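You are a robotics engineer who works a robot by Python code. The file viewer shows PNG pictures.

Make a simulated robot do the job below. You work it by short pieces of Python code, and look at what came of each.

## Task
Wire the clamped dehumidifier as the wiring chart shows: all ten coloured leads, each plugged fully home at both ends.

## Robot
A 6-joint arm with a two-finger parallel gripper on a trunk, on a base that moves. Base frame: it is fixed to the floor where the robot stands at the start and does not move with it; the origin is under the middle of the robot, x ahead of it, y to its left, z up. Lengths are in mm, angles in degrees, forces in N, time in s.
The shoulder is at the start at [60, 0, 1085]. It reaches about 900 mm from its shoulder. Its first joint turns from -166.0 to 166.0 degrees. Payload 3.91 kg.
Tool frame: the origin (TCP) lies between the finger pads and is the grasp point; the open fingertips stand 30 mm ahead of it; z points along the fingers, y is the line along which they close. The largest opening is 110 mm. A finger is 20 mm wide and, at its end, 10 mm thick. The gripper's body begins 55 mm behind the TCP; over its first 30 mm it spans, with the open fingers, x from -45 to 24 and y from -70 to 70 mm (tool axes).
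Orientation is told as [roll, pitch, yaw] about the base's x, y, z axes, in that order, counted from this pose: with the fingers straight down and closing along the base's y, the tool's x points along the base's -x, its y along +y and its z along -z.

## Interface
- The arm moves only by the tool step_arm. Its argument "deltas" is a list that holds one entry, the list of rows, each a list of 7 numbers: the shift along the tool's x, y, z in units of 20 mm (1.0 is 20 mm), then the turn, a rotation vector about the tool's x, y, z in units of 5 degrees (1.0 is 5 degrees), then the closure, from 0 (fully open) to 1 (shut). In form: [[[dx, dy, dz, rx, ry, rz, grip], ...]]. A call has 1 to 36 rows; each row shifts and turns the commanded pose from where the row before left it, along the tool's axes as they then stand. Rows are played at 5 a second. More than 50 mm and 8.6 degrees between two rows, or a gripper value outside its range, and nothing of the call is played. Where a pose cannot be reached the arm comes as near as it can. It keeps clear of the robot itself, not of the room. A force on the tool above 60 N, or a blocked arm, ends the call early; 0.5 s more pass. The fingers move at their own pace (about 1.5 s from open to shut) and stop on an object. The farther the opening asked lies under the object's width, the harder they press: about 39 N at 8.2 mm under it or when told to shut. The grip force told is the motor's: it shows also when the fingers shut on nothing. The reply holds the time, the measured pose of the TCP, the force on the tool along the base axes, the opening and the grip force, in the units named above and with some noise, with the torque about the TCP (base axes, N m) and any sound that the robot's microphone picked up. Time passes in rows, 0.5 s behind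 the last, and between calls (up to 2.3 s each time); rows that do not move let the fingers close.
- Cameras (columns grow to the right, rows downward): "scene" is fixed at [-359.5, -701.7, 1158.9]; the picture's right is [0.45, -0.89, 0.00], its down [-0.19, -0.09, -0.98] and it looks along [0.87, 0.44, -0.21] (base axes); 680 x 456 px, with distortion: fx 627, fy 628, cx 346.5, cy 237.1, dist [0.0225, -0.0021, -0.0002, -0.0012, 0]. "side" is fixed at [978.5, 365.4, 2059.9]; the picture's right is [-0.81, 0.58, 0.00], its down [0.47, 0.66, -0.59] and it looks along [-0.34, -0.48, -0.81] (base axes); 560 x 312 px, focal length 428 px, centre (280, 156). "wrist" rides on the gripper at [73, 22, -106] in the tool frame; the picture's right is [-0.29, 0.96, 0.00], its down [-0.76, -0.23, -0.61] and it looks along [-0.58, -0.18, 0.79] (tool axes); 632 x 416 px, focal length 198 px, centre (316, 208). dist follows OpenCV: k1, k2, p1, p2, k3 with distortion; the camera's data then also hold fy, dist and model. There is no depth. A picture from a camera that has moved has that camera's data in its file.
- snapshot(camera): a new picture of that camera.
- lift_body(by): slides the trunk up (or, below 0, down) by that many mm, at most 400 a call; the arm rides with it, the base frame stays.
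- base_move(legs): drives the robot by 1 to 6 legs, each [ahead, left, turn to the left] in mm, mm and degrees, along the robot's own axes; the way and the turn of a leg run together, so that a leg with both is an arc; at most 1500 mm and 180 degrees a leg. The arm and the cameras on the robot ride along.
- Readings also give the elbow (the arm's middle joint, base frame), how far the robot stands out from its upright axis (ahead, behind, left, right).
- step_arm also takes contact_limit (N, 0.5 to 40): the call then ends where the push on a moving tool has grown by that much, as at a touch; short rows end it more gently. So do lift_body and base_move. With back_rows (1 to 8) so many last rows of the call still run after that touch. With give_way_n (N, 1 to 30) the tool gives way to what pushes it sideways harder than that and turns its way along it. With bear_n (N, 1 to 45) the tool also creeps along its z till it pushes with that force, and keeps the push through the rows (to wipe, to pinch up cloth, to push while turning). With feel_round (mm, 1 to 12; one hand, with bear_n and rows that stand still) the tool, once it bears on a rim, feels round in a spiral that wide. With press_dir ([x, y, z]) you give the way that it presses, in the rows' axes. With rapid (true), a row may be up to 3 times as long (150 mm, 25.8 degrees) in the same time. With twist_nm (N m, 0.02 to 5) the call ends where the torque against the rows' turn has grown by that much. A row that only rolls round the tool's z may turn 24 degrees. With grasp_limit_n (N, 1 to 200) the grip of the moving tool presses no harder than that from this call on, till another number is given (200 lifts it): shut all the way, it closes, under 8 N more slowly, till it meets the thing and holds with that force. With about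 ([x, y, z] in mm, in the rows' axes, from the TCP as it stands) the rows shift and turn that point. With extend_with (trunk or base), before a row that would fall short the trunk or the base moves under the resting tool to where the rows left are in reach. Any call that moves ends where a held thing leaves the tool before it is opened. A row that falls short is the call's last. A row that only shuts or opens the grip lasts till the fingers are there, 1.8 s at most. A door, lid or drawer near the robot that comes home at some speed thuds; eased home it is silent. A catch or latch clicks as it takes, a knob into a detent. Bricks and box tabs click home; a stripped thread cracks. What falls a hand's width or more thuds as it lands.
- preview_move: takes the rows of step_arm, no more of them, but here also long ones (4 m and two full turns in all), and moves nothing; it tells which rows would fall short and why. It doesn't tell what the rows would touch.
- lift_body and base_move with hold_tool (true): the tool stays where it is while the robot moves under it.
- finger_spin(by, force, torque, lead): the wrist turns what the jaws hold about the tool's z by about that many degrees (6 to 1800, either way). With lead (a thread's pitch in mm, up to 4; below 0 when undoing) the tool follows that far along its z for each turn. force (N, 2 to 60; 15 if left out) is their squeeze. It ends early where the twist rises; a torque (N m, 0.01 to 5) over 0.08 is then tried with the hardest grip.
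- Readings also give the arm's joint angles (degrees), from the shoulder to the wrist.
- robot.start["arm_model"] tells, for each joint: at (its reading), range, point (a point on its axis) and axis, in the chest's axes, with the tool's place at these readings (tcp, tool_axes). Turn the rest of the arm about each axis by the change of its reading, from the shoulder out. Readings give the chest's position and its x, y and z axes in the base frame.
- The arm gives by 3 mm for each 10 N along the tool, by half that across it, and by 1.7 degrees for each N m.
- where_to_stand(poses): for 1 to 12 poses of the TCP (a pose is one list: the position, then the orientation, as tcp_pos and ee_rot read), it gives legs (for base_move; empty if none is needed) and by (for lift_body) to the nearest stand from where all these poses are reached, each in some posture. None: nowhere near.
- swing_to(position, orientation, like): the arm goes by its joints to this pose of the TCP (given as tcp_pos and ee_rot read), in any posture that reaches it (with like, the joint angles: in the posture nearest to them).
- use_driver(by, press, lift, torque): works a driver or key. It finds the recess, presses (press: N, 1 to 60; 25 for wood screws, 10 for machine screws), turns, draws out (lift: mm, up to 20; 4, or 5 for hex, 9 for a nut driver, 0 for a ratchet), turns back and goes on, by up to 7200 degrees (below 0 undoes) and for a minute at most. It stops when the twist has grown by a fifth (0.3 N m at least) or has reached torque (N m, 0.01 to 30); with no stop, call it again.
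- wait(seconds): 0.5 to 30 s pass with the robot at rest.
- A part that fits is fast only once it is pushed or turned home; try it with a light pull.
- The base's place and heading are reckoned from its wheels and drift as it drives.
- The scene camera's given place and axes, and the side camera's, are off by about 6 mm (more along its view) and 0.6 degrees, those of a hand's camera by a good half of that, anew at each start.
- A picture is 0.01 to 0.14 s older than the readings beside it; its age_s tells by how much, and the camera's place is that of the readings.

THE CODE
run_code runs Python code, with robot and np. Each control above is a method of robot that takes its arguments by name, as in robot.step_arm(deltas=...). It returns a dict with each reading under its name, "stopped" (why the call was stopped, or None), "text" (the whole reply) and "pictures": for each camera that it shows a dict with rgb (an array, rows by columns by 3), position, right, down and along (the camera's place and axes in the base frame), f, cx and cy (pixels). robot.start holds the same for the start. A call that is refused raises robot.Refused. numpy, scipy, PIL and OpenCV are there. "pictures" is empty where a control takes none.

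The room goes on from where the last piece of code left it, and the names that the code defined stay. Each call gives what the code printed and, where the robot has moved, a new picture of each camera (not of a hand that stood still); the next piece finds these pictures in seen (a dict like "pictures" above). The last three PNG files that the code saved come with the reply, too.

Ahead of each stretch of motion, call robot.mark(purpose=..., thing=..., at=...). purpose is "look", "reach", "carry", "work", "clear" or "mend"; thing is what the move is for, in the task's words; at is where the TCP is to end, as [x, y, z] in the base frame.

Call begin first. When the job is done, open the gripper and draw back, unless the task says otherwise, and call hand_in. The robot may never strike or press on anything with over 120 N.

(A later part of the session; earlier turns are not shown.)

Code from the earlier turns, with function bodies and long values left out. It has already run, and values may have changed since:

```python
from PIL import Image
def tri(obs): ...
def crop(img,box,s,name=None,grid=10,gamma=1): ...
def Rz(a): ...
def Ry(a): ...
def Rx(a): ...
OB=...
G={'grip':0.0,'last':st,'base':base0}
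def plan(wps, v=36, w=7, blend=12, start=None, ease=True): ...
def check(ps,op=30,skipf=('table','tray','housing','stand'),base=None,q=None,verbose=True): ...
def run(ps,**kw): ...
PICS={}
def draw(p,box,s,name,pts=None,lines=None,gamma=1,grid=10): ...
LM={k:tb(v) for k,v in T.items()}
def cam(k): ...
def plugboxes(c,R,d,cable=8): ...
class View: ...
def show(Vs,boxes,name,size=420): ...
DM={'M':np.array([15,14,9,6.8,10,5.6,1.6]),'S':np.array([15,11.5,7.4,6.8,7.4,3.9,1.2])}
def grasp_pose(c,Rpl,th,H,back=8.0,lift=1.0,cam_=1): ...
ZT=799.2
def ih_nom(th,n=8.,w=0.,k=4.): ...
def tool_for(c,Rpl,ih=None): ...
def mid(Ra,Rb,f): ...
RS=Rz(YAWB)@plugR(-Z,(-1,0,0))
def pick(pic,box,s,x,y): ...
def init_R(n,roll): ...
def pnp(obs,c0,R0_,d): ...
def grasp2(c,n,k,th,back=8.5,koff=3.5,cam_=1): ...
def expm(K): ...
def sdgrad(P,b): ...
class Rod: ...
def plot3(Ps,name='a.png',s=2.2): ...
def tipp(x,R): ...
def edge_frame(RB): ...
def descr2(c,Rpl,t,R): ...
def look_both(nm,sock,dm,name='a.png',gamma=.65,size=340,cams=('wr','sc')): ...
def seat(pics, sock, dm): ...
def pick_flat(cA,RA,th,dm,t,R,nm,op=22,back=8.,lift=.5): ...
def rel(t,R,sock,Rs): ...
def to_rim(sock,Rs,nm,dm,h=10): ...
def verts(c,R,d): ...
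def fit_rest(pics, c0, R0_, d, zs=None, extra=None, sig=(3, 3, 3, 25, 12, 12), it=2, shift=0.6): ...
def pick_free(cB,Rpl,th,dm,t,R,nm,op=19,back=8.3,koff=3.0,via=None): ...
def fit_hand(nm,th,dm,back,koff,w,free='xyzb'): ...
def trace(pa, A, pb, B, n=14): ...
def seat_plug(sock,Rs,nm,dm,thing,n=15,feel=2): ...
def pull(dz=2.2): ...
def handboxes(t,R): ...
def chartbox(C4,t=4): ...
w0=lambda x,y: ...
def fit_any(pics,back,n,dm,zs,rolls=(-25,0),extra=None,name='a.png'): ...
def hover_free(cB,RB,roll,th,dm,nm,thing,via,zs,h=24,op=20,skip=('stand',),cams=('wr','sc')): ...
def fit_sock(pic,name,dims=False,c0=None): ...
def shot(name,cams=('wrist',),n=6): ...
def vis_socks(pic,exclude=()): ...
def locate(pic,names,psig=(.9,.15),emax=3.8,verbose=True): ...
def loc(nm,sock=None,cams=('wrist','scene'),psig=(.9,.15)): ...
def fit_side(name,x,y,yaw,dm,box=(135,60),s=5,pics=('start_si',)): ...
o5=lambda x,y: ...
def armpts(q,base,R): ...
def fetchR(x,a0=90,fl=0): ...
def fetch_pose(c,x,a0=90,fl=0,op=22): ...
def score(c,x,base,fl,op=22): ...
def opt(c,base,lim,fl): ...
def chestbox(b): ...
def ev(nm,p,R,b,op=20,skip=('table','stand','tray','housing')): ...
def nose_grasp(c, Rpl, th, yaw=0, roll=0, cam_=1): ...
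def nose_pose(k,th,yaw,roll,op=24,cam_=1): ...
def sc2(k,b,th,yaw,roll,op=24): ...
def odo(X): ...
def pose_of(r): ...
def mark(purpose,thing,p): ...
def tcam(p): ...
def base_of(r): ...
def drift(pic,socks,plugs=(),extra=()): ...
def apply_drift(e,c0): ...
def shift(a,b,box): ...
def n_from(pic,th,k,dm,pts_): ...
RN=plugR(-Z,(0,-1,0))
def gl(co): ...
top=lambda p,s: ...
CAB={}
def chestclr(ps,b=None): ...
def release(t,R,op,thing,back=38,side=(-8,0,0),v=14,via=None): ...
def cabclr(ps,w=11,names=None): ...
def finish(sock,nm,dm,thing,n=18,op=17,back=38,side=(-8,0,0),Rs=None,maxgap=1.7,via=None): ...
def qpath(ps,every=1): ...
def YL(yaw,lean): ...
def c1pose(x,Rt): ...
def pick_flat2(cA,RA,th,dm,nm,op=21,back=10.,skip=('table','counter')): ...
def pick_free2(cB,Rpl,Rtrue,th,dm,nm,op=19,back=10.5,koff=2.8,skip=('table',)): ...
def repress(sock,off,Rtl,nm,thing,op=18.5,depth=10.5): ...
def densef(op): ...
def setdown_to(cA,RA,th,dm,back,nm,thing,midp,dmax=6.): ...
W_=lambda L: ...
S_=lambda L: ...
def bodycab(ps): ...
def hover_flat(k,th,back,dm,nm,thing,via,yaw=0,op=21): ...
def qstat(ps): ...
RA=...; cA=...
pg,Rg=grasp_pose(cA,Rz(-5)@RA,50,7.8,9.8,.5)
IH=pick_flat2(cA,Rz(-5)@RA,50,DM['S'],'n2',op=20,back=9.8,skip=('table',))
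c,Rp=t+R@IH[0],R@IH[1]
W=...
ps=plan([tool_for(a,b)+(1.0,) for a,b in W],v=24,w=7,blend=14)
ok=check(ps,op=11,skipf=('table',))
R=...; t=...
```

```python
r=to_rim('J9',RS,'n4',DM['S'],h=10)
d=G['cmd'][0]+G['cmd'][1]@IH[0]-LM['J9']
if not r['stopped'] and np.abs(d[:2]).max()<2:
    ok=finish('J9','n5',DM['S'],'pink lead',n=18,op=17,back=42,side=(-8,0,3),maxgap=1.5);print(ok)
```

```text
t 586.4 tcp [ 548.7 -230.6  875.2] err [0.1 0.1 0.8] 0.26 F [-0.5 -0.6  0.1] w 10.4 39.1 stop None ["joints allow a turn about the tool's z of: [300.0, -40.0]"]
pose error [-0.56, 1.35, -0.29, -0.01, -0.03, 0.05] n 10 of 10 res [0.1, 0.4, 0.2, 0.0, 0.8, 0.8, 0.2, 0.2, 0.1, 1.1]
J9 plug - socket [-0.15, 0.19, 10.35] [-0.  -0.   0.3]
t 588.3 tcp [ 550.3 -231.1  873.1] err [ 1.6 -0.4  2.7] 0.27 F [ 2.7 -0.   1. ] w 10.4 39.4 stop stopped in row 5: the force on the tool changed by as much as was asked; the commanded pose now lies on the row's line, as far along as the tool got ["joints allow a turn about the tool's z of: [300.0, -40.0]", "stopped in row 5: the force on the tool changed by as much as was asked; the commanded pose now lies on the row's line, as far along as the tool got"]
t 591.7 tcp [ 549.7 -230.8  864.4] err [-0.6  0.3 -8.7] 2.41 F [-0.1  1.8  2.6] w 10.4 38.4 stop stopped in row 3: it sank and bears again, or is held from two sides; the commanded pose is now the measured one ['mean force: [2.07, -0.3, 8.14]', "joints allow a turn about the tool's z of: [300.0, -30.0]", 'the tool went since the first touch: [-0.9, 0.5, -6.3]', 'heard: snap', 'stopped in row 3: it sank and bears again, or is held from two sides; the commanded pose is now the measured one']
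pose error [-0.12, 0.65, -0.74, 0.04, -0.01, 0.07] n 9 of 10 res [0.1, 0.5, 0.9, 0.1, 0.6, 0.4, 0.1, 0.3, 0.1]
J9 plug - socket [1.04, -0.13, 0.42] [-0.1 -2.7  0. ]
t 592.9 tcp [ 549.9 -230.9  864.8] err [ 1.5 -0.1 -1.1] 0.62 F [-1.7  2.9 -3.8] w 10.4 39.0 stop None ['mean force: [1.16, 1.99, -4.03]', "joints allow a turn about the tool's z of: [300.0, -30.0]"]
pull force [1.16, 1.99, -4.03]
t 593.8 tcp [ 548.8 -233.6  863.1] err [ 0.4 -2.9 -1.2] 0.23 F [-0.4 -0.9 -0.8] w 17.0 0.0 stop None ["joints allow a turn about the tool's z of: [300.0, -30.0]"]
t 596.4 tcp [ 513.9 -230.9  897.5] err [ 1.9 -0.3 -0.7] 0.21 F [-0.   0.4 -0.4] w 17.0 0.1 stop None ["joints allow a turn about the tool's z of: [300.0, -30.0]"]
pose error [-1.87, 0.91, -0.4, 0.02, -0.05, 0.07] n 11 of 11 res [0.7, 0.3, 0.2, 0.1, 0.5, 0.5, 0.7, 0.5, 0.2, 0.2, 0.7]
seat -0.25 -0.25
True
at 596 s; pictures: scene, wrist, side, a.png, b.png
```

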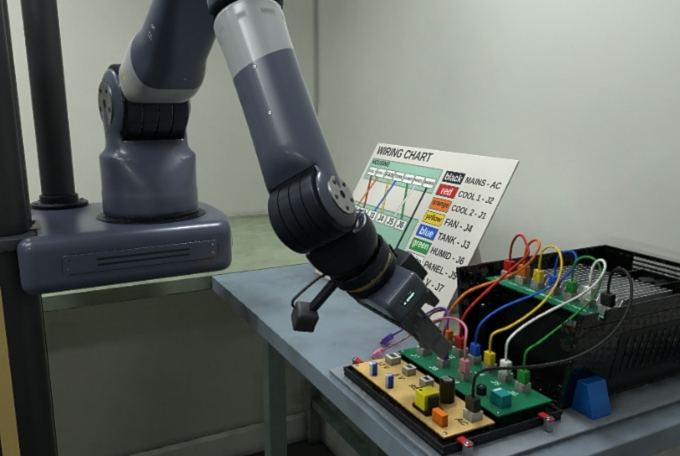

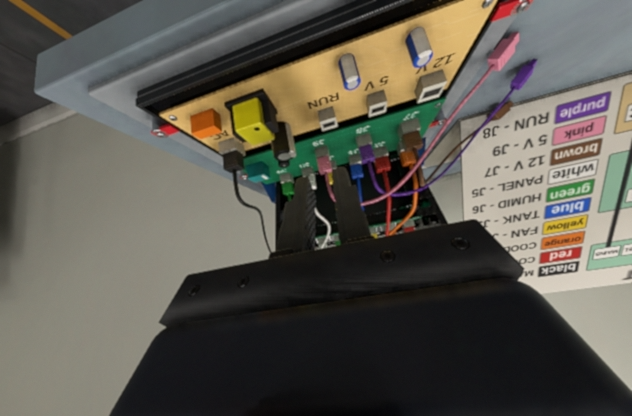

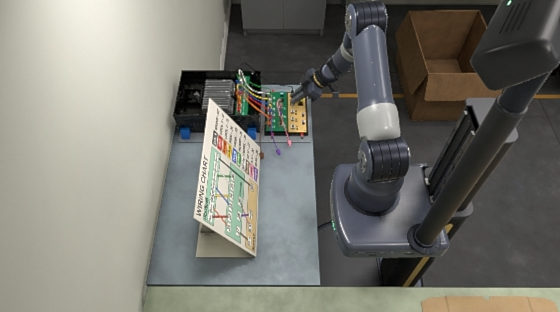

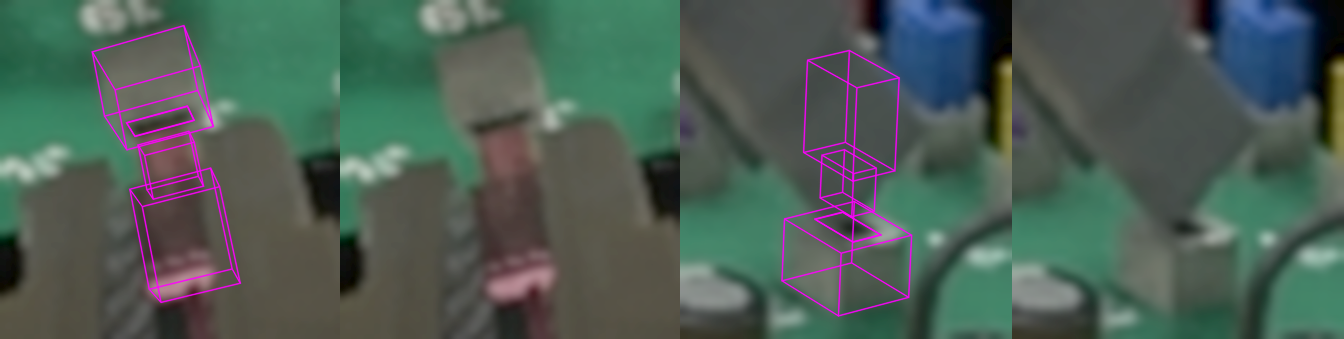

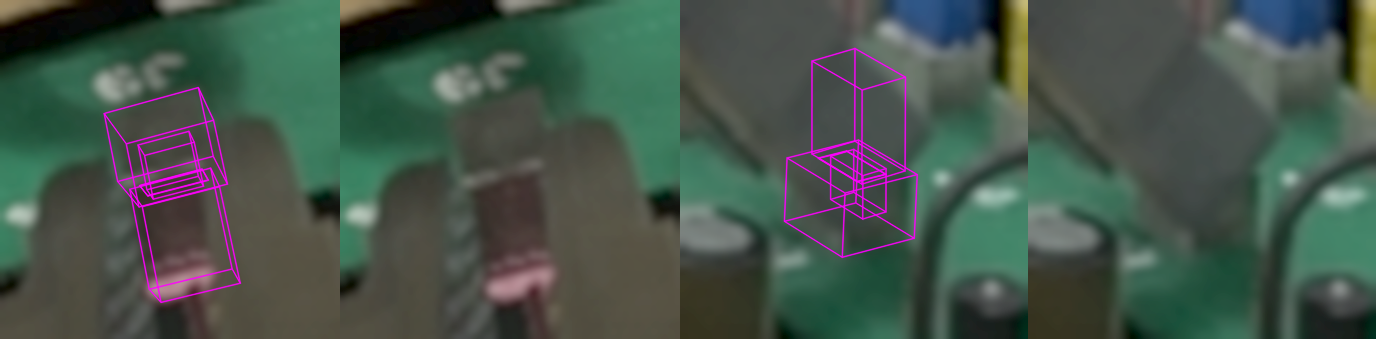

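```python
crop(PICS['n5r_wr']['rgb'],(305,20,555,230),5,'a.png',gamma=.7)
Image.fromarray(np.hstack([crop(PICS['n5r_sc']['rgb'],(365,295,485,385),9,gamma=.7),crop(PICS['n5r_si']['rgb'],(250,85,315,166),10,gamma=.7)])).save('b.png')
```

```text
at 596 s; pictures: a.png, b.png
```

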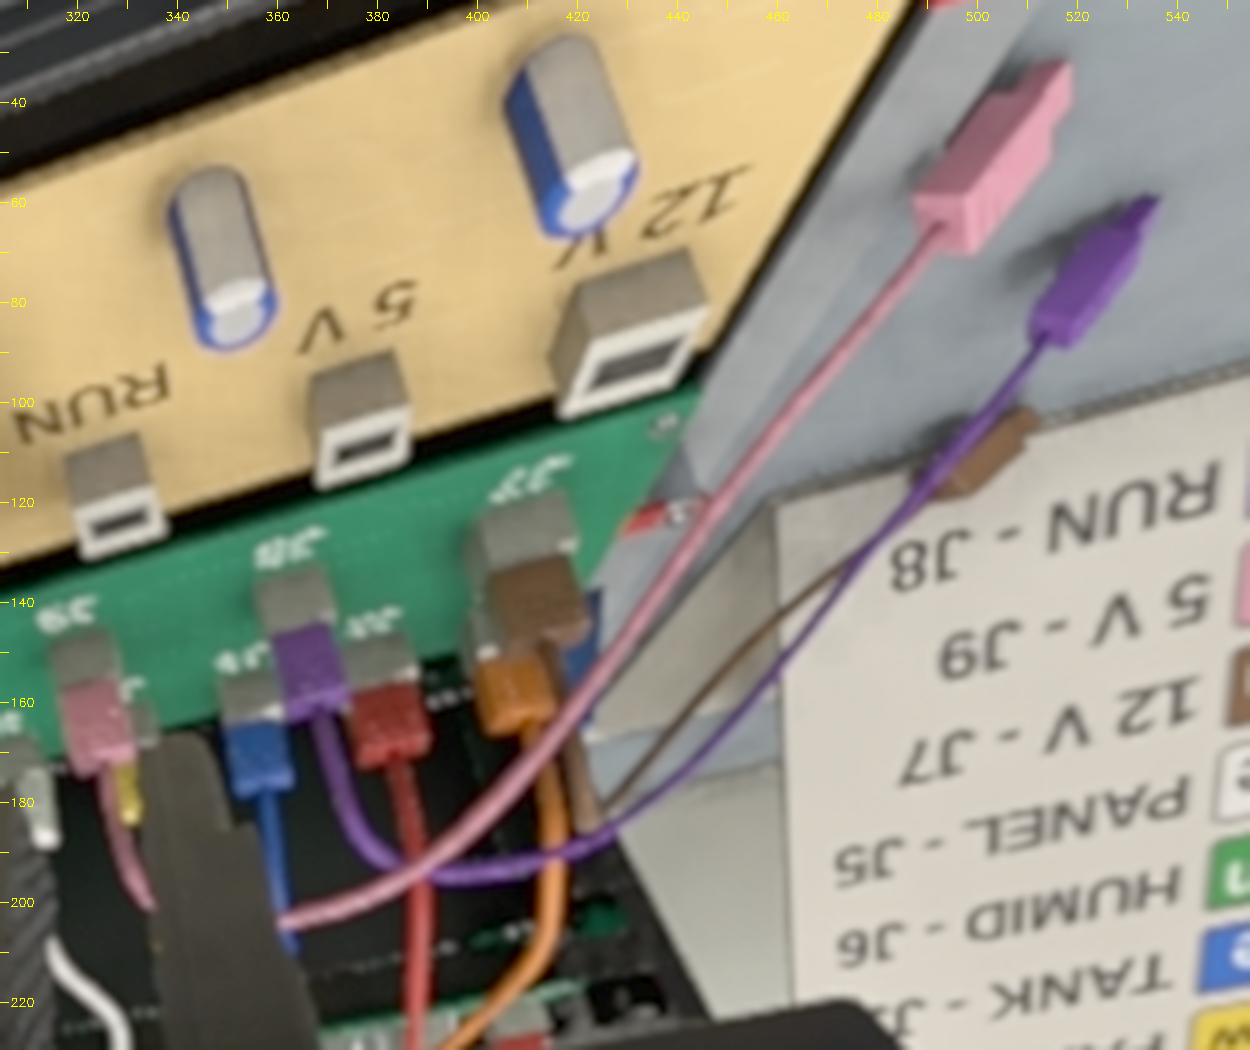

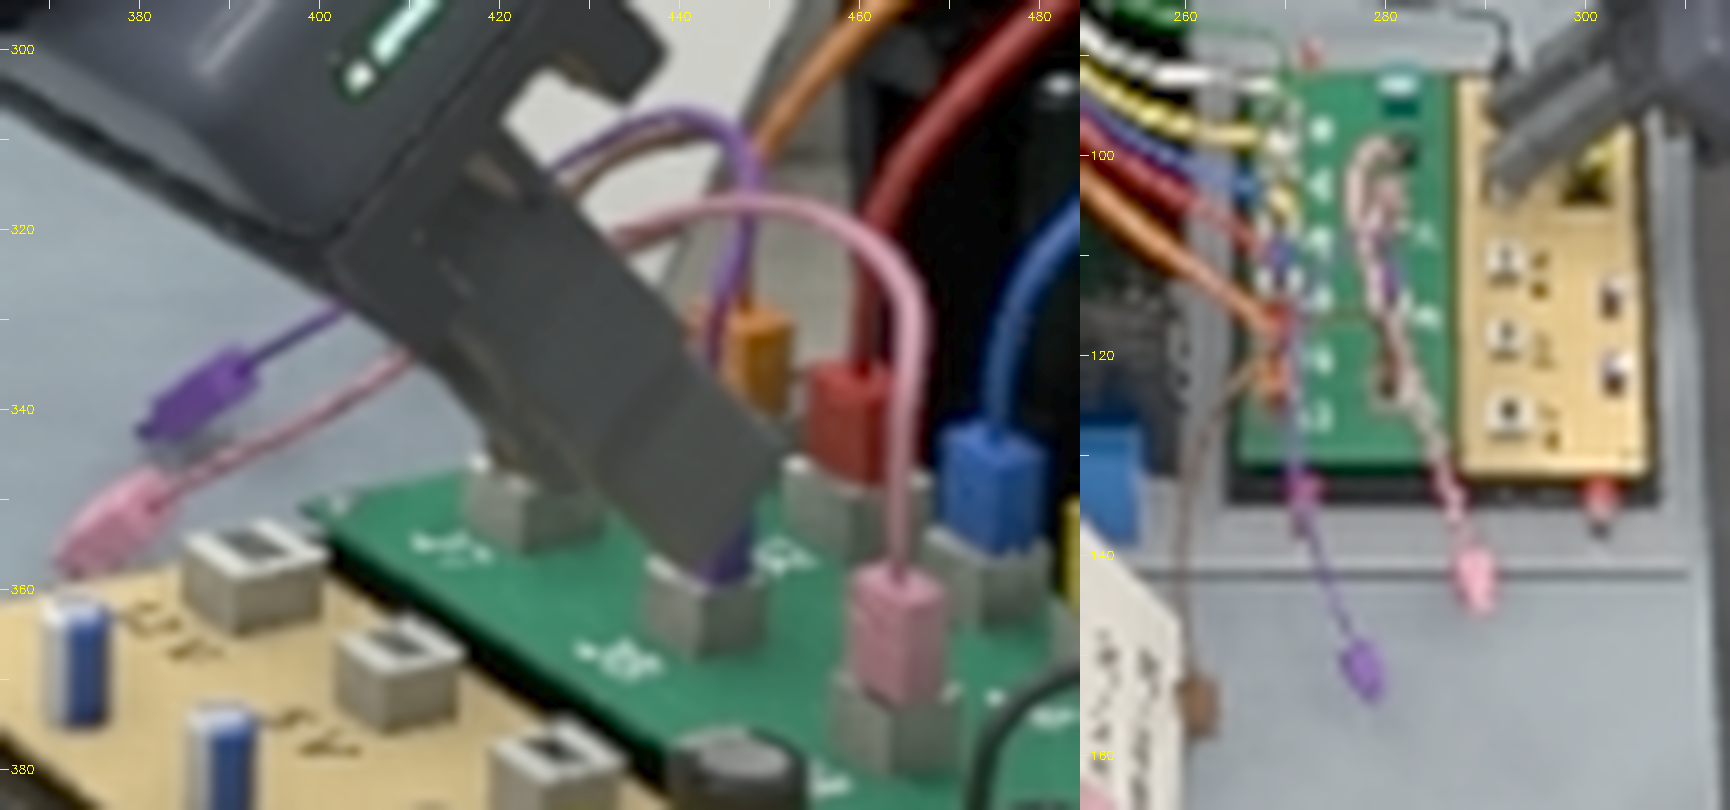

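```python
def T3(a,b,c_=None):
    o=[pick('n5r_wr',(305,20),5,*a),pick('n5r_sc',(365,295),9,*b)]+([pick('n5r_si',(250,85),10,c_[0]-1080,c_[1])] if c_ else []);return tri(o)
b_,e1=T3((1048,335),(245,365),(1355,650));n_,e2=T3((1150,200),(140,432),(1372,697));print(b_,e1,n_,e2)
cP,RP=fit_any(['n5r_wr','n5r_sc','n5r_si'],b_,n_-b_,DM['S'],ZT,rolls=(-30,-5,20),name='a.png')
b_,e1=T3((940,228),(160,495),(1468,555));n_,e2=T3((1062,68),(62,565),(1482,608));print(b_,e1,n_,e2)
cN,RNn=fit_any(['n5r_wr','n5r_sc','n5r_si'],b_,n_-b_,DM['S'],ZT,rolls=(-30,-5,20),name='b.png')
for nm,cc,RR in(('purple',cP,RP),('pink',cN,RNn)):
    for th in(46,52):
        pg,Rg=grasp2(cc,RR[:,0],RR[:,2],th,10.5,2.8);ev(f'{nm} {th}',pg,Rg,G['base'],18,skip=('table',))
```

```text
[586.3 -44.7 814.3] [0.1, 1.5, 1.4] [577.3 -31.4 800.6] [1.1, 1.1, 2.1]
2.04 shoulder [579.59, -36.45, 805.24] heading 109.1 dip 43.2 roll -10.6 k [-0.39, 0.58, 0.72]
1.98 shoulder [580.67, -35.12, 804.72] heading 111.9 dip 41.9 roll -8.2 k [-0.38, 0.56, 0.74]
2.25 shoulder [581.16, -35.1, 803.89] heading 119.8 dip 45.3 roll 10.6 k [-0.19, 0.7, 0.69]
[544.6 -86.7 815.3] [0.5, 1.4, 0.9] [537.6 -71.6 800.9] [1.2, 0.8, 1.3]
1.87 shoulder [539.47, -76.36, 806.22] heading 107.3 dip 38.1 roll -20.8 k [-0.51, 0.44, 0.74]
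1.82 shoulder [540.5, -75.43, 805.49] heading 108.1 dip 37.9 roll -20.6 k [-0.51, 0.44, 0.74]
2.43 shoulder [537.69, -78.72, 806.56] heading 109.9 dip 38.0 roll 59.4 k [0.7, 0.59, 0.4]
purple 46 [ 48.4  57.6 101.1  16.7  24.4  -0.8] 51 33.5 finger-plate chest 104
purple 52 [49.3 59.1 96.3 14.9 33.6  0.4] 56 33.5 finger-plate chest 116
pink 46 [ 62.5  59.8  97.   28.9  34.  -29.5] 55 0.3 finger-plate chest 99
pink 52 [ 62.2  61.6  91.9  22.8  42.3 -23.6] 56 0.3 finger-plate chest 117
at 596 s; pictures: a.png, b.png
```

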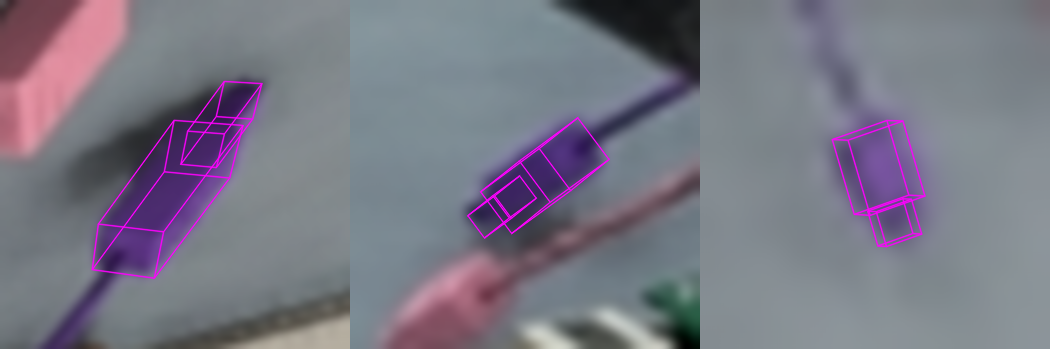

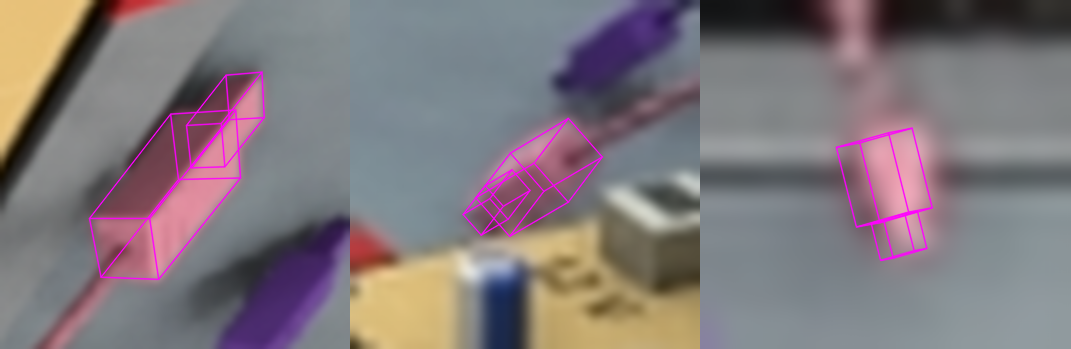

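```python
CAB['pink']=np.array([(573,-231,852),(574,-230,868),(578,-222,881),(577,-205,887),(572,-185,885),(565,-160,874),(557,-130,853),(550,-105,831),(545,-87,815)],float)
cB2,RB2=hover_free(np.array([580,-36,805.2]),RP,0,50,DM['S'],'p6','purple lead',[((515,-200,932),.15),((555,-100,928),.75)],ZT,h=25,op=19,skip=('table',))
```

```text
rows 14 margin 40 maxjump 16 clear (27.3, 'finger-cap', 0) qend [49.3 54.4 99.1 14.1 33.5  1.2]
t 600.2 tcp [579.2 -42.  866.9] err [ 1.7 -0.1  0.1] 0.24 F [-0.7  0.4  0.3] w 18.9 0.1 stop None ["joints allow a turn about the tool's z of: [170.0, -170.0]"]
shoulder [581.62, -34.17, 805.53] heading 113.9 dip 41.3 roll -13.0 k [-0.47, 0.5, 0.73]
1.57
at 600 s; pictures: scene, wrist, side, a.png
```

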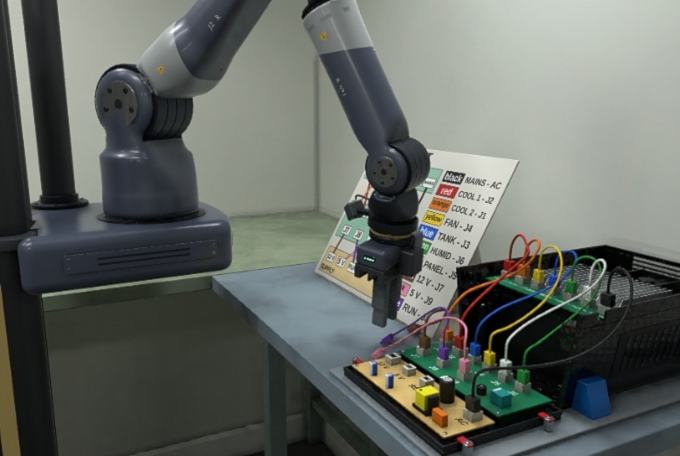

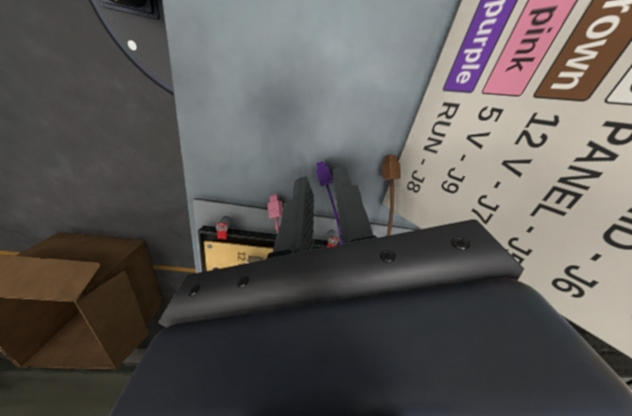

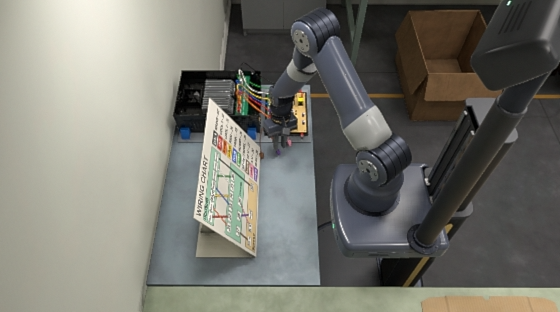

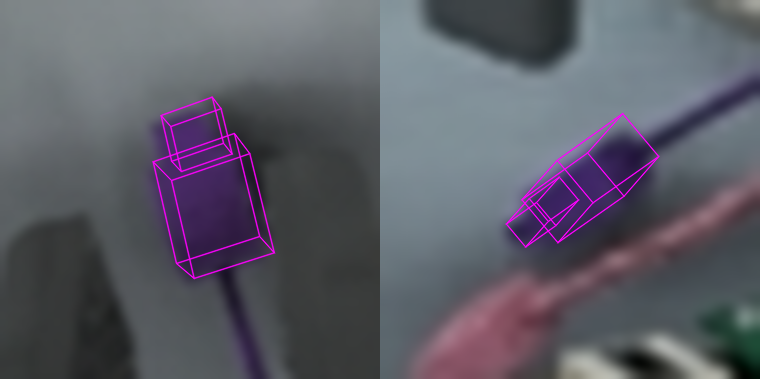

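```python
def HDR(h,d,ro): return init_R(np.array([np.cos(np.radians(h))*np.cos(np.radians(d)),np.sin(np.radians(h))*np.cos(np.radians(d)),-np.sin(np.radians(d))]),ro)
Rq=HDR(114.5,41.5,-11)
IH=pick_free2(np.array([581,-34.8,805.5]),Rq,Rq,50,DM['S'],'p7',op=18,back=10.2,koff=2.8)
Image.fromarray(np.hstack([crop(PICS['p7o_wr']['rgb'],(290,150,360,220),8,gamma=.55),crop(PICS['p7_wr']['rgb'],(290,150,360,220),8,gamma=.55)])).save('b.png')
```

```text
rows 7 margin 53 maxjump 2 clear (33.0, 'finger-plate', 6) qend [49.9 58.7 97.7 17.9 31.6 -7.6]
t 602.0 tcp [578.1 -41.5 841.3] err [-0.5 -0.9  0.3] 0.43 F [-0.9  0.1  0.3] w 18.9 0.1 stop None ["joints allow a turn about the tool's z of: [180.0, -160.0]"]
by the pose: theta 50.0 shoulder from C1 [10.02, 0.32, 3.69] y in plug axes [0.002, -1.0, -0.007]
open fit 1.51 theta 50.0 shoulder from C1 [9.39, 0.66, 4.78] y in plug axes [0.002, -1.0, -0.007]
t 602.9 tcp [578.  -41.9 841.4] err [-0.6 -1.3  0.4] 0.43 F [ 0.5 -0.4 -0.9] w 10.7 39.0 stop None ['mean force: [-0.14, -0.13, 0.39]', "joints allow a turn about the tool's z of: [180.0, -160.0]"]
at 603 s; pictures: scene, wrist, side, a.png, b.png
```

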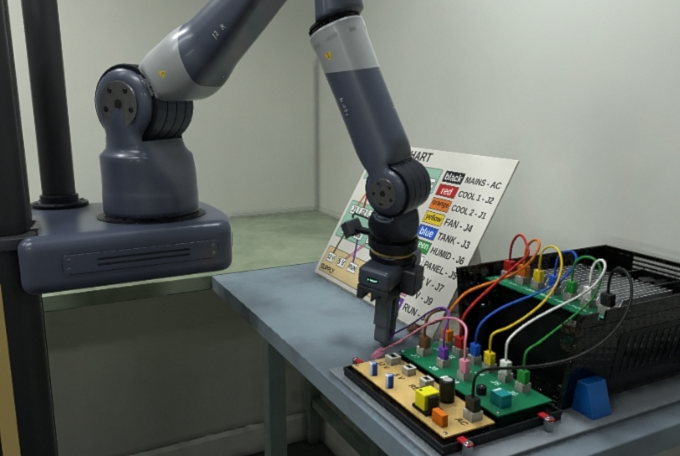

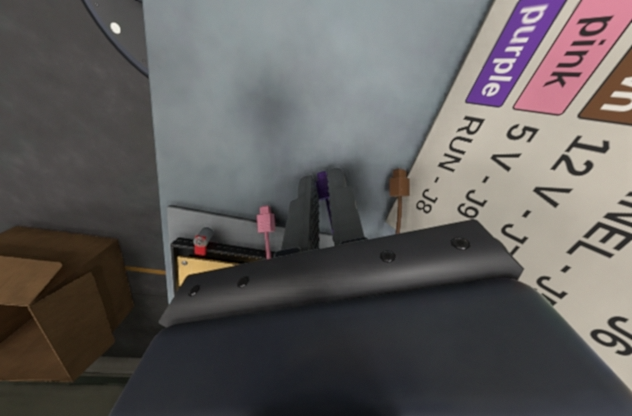

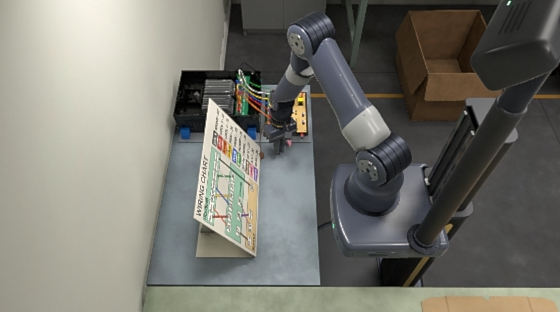

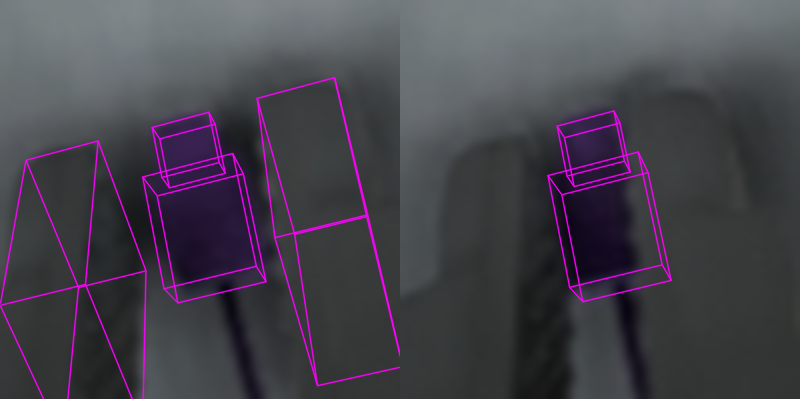

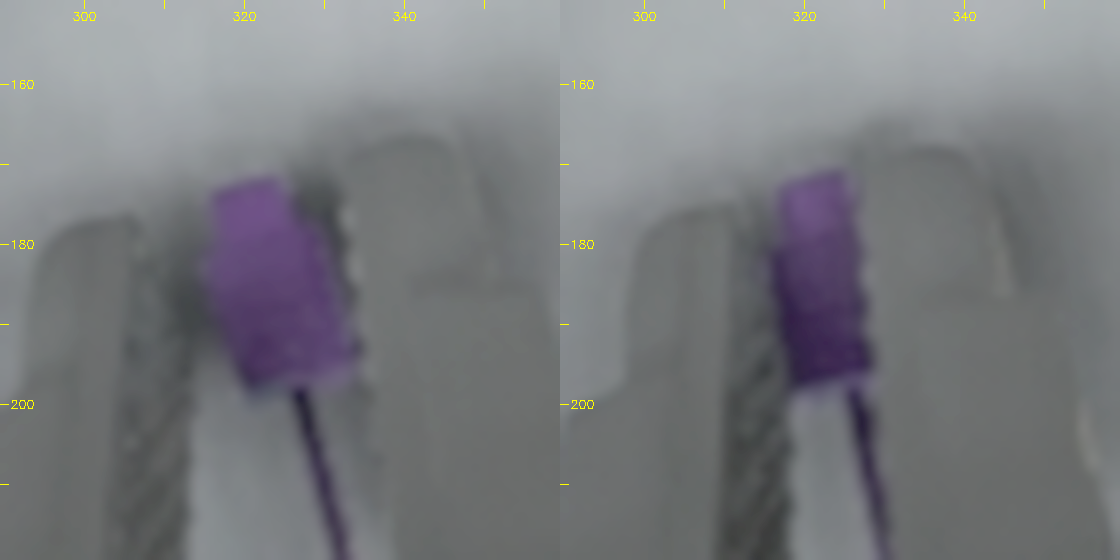

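```python
import inspect
np.set_printoptions(precision=2,suppress=True)
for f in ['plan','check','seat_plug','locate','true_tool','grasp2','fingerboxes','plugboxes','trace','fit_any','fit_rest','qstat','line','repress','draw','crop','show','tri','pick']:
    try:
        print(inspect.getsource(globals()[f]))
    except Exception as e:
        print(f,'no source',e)
print(CAB['pink'][::3]);print(CAB['purple'][::3]);print(CAB['brown'][::3])
p=shot('k0',('wrist','scene','side'))
Image.fromarray(cam('k0_wr')['rgb']).resize((1264,832),Image.LANCZOS).save('a.png')
Image.fromarray(cam('k0_sc')['rgb']).resize((1360,912),Image.LANCZOS).save('b.png')
Image.fromarray(cam('k0_si')['rgb']).resize((1120,624),Image.LANCZOS).save('c.png')
```

```text
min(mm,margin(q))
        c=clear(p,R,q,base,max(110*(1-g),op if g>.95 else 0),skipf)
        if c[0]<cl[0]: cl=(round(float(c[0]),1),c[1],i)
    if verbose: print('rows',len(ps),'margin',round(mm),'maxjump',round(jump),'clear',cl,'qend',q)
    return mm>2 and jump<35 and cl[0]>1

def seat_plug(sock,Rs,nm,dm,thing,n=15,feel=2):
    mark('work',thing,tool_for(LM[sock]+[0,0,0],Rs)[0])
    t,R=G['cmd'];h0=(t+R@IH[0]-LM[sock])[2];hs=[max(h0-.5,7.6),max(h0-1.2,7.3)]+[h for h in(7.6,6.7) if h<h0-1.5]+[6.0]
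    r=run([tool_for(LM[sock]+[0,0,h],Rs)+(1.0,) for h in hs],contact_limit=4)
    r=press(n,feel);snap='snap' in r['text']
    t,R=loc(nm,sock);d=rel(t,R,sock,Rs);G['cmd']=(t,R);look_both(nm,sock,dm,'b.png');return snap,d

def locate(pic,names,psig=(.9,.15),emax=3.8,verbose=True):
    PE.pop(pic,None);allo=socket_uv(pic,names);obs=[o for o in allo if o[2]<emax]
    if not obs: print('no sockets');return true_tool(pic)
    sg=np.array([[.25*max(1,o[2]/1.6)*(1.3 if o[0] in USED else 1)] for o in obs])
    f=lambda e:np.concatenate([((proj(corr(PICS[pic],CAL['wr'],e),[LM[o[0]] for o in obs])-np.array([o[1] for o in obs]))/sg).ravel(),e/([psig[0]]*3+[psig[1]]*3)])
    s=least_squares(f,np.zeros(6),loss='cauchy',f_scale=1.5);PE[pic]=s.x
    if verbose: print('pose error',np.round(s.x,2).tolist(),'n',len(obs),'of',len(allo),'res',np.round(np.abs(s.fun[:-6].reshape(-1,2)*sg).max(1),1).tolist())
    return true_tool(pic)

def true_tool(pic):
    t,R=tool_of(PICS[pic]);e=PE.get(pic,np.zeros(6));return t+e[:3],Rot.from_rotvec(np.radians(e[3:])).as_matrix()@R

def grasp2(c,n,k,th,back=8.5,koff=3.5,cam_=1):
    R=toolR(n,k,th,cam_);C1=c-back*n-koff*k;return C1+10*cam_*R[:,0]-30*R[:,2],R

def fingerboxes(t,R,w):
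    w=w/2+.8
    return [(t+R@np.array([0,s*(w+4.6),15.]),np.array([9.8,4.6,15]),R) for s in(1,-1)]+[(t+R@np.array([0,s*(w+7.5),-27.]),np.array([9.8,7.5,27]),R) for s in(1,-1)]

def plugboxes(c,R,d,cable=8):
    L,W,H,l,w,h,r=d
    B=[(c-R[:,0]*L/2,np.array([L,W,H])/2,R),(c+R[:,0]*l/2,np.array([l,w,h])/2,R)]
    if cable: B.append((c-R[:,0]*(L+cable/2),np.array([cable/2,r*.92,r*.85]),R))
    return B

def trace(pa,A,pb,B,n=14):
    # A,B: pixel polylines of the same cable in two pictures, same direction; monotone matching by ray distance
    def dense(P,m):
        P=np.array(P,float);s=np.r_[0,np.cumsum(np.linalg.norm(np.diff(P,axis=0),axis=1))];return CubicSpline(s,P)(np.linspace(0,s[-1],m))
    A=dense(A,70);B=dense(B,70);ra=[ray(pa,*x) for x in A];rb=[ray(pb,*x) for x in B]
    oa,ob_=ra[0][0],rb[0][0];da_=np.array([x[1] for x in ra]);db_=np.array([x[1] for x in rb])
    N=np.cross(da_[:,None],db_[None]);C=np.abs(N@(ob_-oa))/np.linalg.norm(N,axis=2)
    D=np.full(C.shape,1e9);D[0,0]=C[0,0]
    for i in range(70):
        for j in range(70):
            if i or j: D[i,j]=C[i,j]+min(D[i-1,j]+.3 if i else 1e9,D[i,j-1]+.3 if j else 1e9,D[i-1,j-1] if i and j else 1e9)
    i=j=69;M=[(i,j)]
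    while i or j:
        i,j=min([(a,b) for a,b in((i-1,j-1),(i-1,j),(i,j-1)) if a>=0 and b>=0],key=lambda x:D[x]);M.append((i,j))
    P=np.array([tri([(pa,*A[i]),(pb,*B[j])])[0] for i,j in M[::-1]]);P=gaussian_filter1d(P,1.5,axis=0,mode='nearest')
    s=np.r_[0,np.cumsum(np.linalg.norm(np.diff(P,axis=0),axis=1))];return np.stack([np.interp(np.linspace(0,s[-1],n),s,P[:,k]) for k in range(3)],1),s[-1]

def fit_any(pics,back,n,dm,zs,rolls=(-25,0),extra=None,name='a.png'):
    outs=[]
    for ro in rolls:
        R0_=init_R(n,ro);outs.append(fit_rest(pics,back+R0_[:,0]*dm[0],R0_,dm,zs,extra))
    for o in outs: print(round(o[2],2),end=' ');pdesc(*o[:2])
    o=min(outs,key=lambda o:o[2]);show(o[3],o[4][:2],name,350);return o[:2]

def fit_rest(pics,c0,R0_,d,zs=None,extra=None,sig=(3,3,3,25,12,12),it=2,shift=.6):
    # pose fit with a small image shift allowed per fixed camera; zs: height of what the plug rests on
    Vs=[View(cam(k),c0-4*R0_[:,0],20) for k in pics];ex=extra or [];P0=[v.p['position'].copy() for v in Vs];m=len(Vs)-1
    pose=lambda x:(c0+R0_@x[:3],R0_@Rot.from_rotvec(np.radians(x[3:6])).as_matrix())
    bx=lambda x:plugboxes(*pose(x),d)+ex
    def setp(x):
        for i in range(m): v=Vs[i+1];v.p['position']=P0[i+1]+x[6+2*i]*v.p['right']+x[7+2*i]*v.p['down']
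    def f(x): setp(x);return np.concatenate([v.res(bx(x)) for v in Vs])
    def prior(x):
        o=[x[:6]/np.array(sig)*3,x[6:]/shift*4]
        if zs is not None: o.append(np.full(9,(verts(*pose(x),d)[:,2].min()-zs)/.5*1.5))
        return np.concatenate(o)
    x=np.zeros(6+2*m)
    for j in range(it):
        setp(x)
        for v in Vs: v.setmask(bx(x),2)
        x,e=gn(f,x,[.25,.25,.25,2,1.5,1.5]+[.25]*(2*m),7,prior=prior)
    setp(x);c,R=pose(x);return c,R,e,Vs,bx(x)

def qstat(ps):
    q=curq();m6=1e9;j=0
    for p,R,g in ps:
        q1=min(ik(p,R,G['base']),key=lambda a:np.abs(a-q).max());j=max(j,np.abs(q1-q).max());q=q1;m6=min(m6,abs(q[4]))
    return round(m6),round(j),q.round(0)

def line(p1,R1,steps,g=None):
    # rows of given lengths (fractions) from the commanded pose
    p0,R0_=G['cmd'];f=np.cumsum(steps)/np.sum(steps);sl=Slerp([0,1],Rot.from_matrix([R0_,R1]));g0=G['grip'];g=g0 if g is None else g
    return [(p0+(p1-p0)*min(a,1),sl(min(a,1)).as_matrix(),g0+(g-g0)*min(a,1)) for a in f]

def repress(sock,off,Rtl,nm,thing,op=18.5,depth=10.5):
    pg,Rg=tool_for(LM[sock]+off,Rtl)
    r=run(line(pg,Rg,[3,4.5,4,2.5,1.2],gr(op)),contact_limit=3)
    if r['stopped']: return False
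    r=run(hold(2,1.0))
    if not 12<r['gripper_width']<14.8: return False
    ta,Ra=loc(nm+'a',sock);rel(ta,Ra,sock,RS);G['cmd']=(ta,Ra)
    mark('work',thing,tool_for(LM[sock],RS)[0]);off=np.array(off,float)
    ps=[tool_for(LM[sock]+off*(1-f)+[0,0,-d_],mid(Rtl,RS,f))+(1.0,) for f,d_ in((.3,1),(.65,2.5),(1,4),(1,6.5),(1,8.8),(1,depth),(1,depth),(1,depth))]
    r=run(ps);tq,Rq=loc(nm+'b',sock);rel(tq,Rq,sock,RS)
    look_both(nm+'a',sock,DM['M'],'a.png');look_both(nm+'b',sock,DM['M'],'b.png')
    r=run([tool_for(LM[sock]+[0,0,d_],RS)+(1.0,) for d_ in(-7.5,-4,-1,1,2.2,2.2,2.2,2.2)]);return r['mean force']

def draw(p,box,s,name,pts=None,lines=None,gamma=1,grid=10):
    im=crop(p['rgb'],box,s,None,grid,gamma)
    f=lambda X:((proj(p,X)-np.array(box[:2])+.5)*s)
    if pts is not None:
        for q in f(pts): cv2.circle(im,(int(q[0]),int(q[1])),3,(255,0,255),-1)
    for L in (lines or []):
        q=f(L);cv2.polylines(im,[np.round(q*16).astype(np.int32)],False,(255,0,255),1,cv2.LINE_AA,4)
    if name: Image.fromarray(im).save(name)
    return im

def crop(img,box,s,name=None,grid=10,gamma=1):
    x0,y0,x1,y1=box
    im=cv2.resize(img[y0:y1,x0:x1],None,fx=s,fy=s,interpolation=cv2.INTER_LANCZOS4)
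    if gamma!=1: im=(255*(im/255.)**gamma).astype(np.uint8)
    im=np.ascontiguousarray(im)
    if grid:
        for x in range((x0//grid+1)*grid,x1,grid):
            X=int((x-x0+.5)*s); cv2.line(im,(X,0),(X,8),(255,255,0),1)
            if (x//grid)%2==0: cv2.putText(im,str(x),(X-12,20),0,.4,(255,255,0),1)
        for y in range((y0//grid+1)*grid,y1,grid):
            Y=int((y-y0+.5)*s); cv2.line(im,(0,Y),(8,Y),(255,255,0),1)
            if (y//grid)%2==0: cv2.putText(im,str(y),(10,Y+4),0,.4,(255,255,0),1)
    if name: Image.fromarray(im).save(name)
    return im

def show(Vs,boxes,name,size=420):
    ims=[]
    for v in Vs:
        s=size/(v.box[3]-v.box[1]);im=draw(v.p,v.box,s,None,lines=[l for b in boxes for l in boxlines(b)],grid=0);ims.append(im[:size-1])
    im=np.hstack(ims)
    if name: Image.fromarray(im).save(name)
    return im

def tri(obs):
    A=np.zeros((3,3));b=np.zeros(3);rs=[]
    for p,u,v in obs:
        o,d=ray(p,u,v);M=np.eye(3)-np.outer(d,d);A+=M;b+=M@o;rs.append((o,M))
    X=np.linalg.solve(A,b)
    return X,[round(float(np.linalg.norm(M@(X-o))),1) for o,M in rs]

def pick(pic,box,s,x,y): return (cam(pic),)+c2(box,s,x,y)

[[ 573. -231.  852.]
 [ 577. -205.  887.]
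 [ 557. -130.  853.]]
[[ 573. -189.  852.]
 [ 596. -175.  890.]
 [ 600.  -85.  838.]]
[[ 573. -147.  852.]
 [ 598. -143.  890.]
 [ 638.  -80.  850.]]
at 603 s; pictures: a.png, b.png, c.png
```

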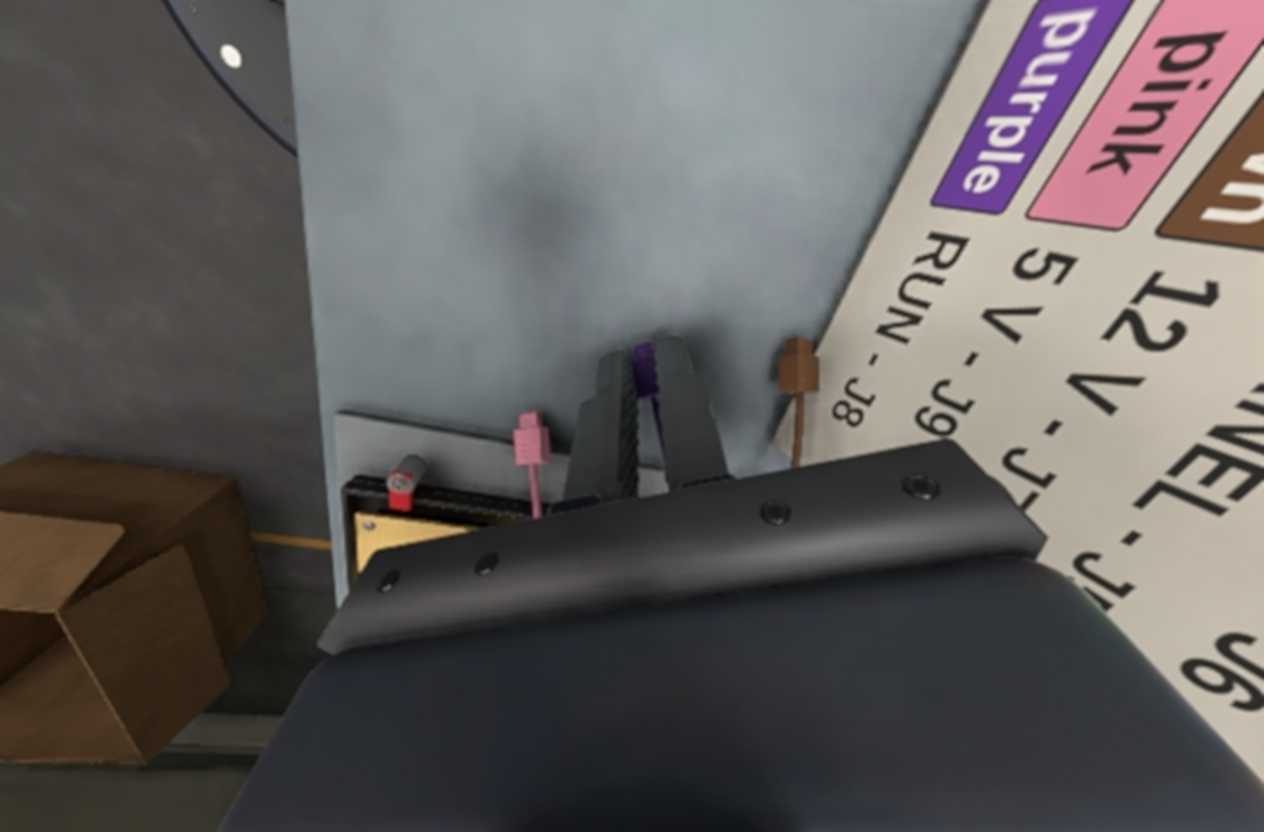

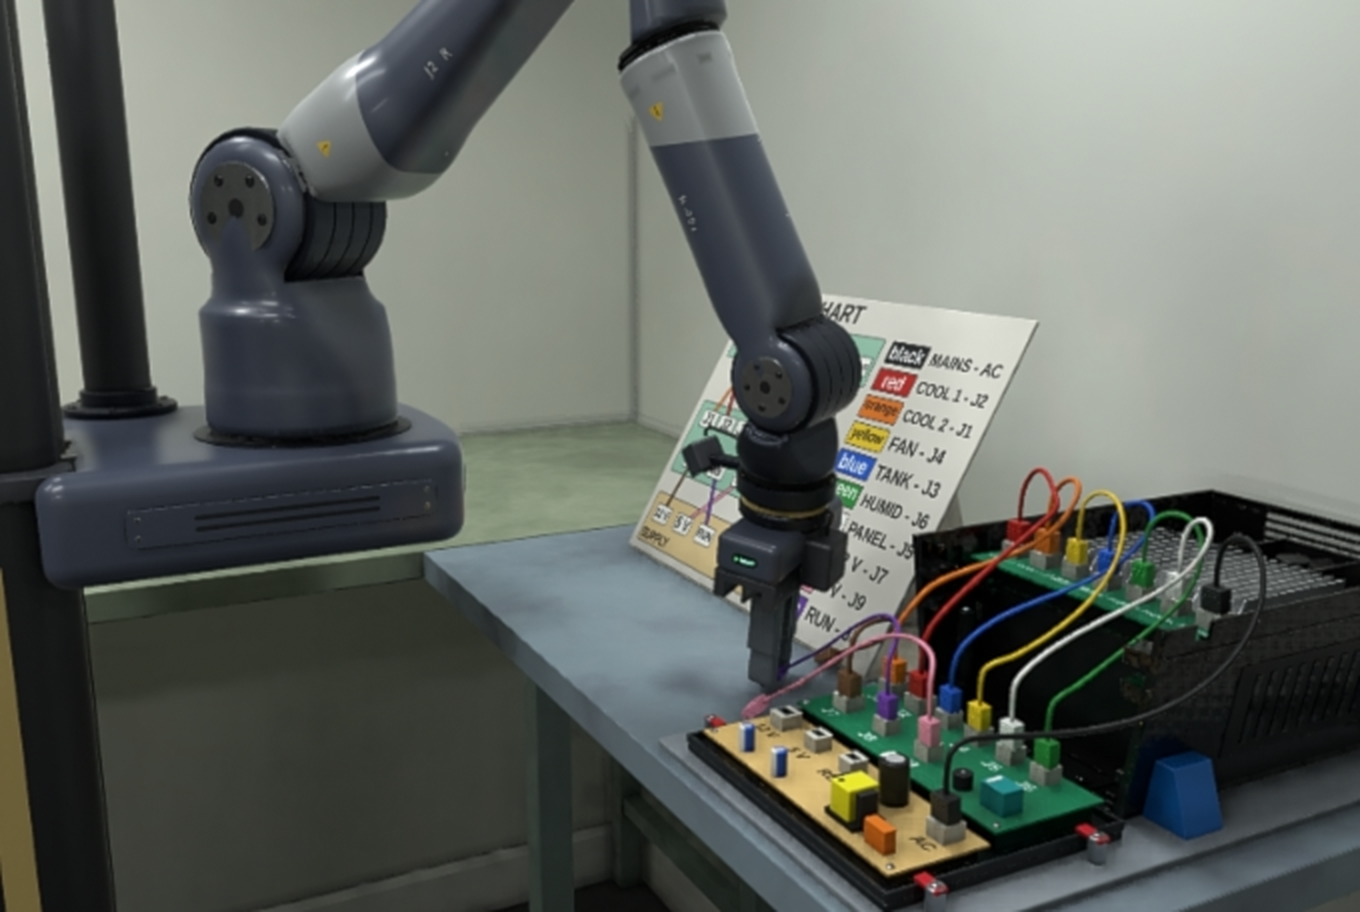

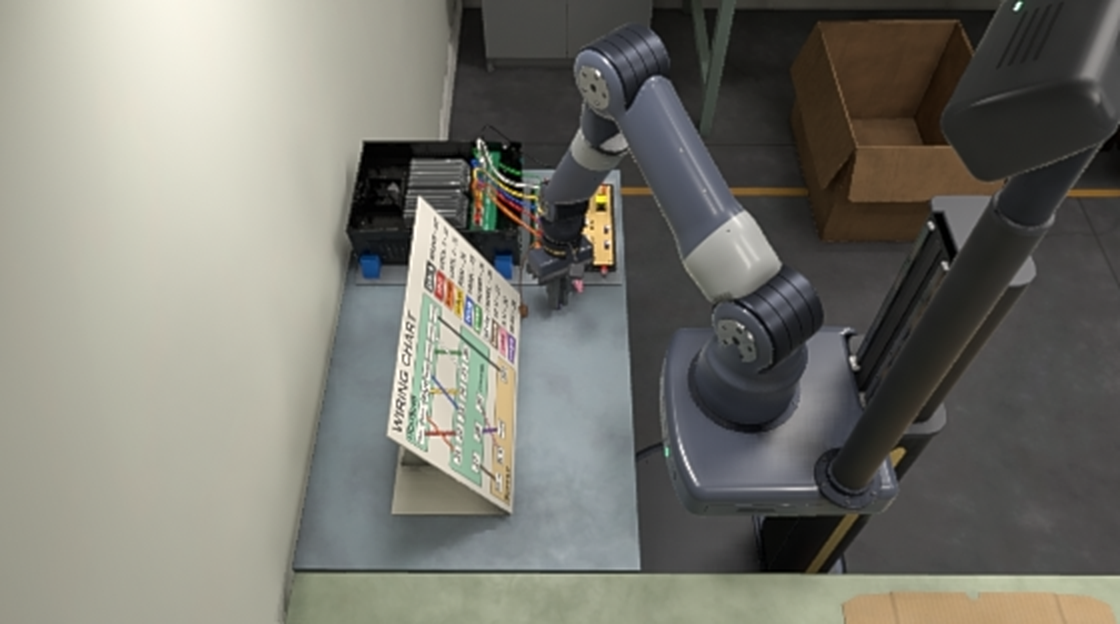

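```python
IH=ih_nom(50,10.1,0,3.1)
t,R=G['cmd'];c,Rp=t+R@IH[0],R@IH[1];print(c,Rp,RS,tool_for(LM['RUN'],RS))
print({k:(np.round(v[0]),np.round(v[1])) if isinstance(v,tuple) else v for k,v in OB.items()})
p=cam('k0_sc')
draw(p,(350,280,540,420),7,'a.png',lines=[CAB['pink'],CAB['purple'],CAB['brown'],CAB['black']],gamma=.8)
v=View(cam('k0_wr'),c-4*Rp[:,0],20);show([v],plugboxes(c,Rp,DM['S'])[:2],'b.png',500)
print(CAB['pink'],CAB['purple'])
```

```text
[581.38 -35.26 805.13] [[-0.31 -0.84 -0.44]
 [ 0.68 -0.52  0.52]
 [-0.66 -0.14  0.74]] [[ 0.   -0.01 -1.  ]
 [ 0.   -1.    0.01]
 [-1.    0.    0.  ]] (array([ 503.88, -216.3 ,  857.98]), array([[-0.77,  0.01,  0.64],
       [ 0.01,  1.  , -0.  ],
       [-0.64,  0.  , -0.77]]))
{'table': (array([715.,  28., 785.]), array([260., 413.,  15.])), 'counter': (array([188., 771., 785.]), array([788., 329.,  15.])), 'wall': (array([1026.,    0., 1200.]), array([  50., 2000., 1200.])), 'chart': (array([727., 146., 933.]), array([151., 211.,   2.])), 'stand': (array([744., 146., 802.]), array([ 94., 209.,   2.])), 'standleg': (array([808., 146., 920.]), array([121., 130.,   4.])), 'housing': (array([ 826., -224.,  860.]), array([129., 114.,  62.])), 'hwallL': (array([ 799., -112.,  864.]), array([156.,   4.,  64.])), 'hwallR': (array([ 799., -333.,  864.]), array([156.,   5.,  65.])), 'tray': (array([ 552., -221.,  813.]), array([ 82., 105.,  14.])), 'trafo': (array([ 495., -263.,  833.]), array([11., 14., 12.])), 'clampL1': (array([ 603., -109.,  812.]), array([ 6., 10., 14.])), 'clampL2': (array([ 493., -112.,  812.]), array([ 6.,  8., 14.])), 'plate': (array([ 712., -218.,  802.]), array([248., 132.,   3.])), 'cap': (array([ 527., -256.,  834.]), array([ 7.,  7., 14.])), 'ocap': (array([ 489., -294.,  828.]), array([4., 8., 7.])),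 'relay': (array([ 567., -300.,  834.]), array([ 9., 10.,  7.]))}
[[ 573. -231.  852.]
 [ 574. -230.  868.]
 [ 578. -222.  881.]
 [ 577. -205.  887.]
 [ 572. -185.  885.]
 [ 565. -160.  874.]
 [ 557. -130.  853.]
 [ 550. -105.  831.]
 [ 545.  -87.  815.]] [[ 573. -189.  852.]
 [ 574. -189.  870.]
 [ 582. -186.  884.]
 [ 596. -175.  890.]
 [ 606. -150.  885.]
 [ 607. -120.  866.]
 [ 600.  -85.  838.]
 [ 590.  -55.  812.]]
at 603 s; pictures: a.png, b.png
```

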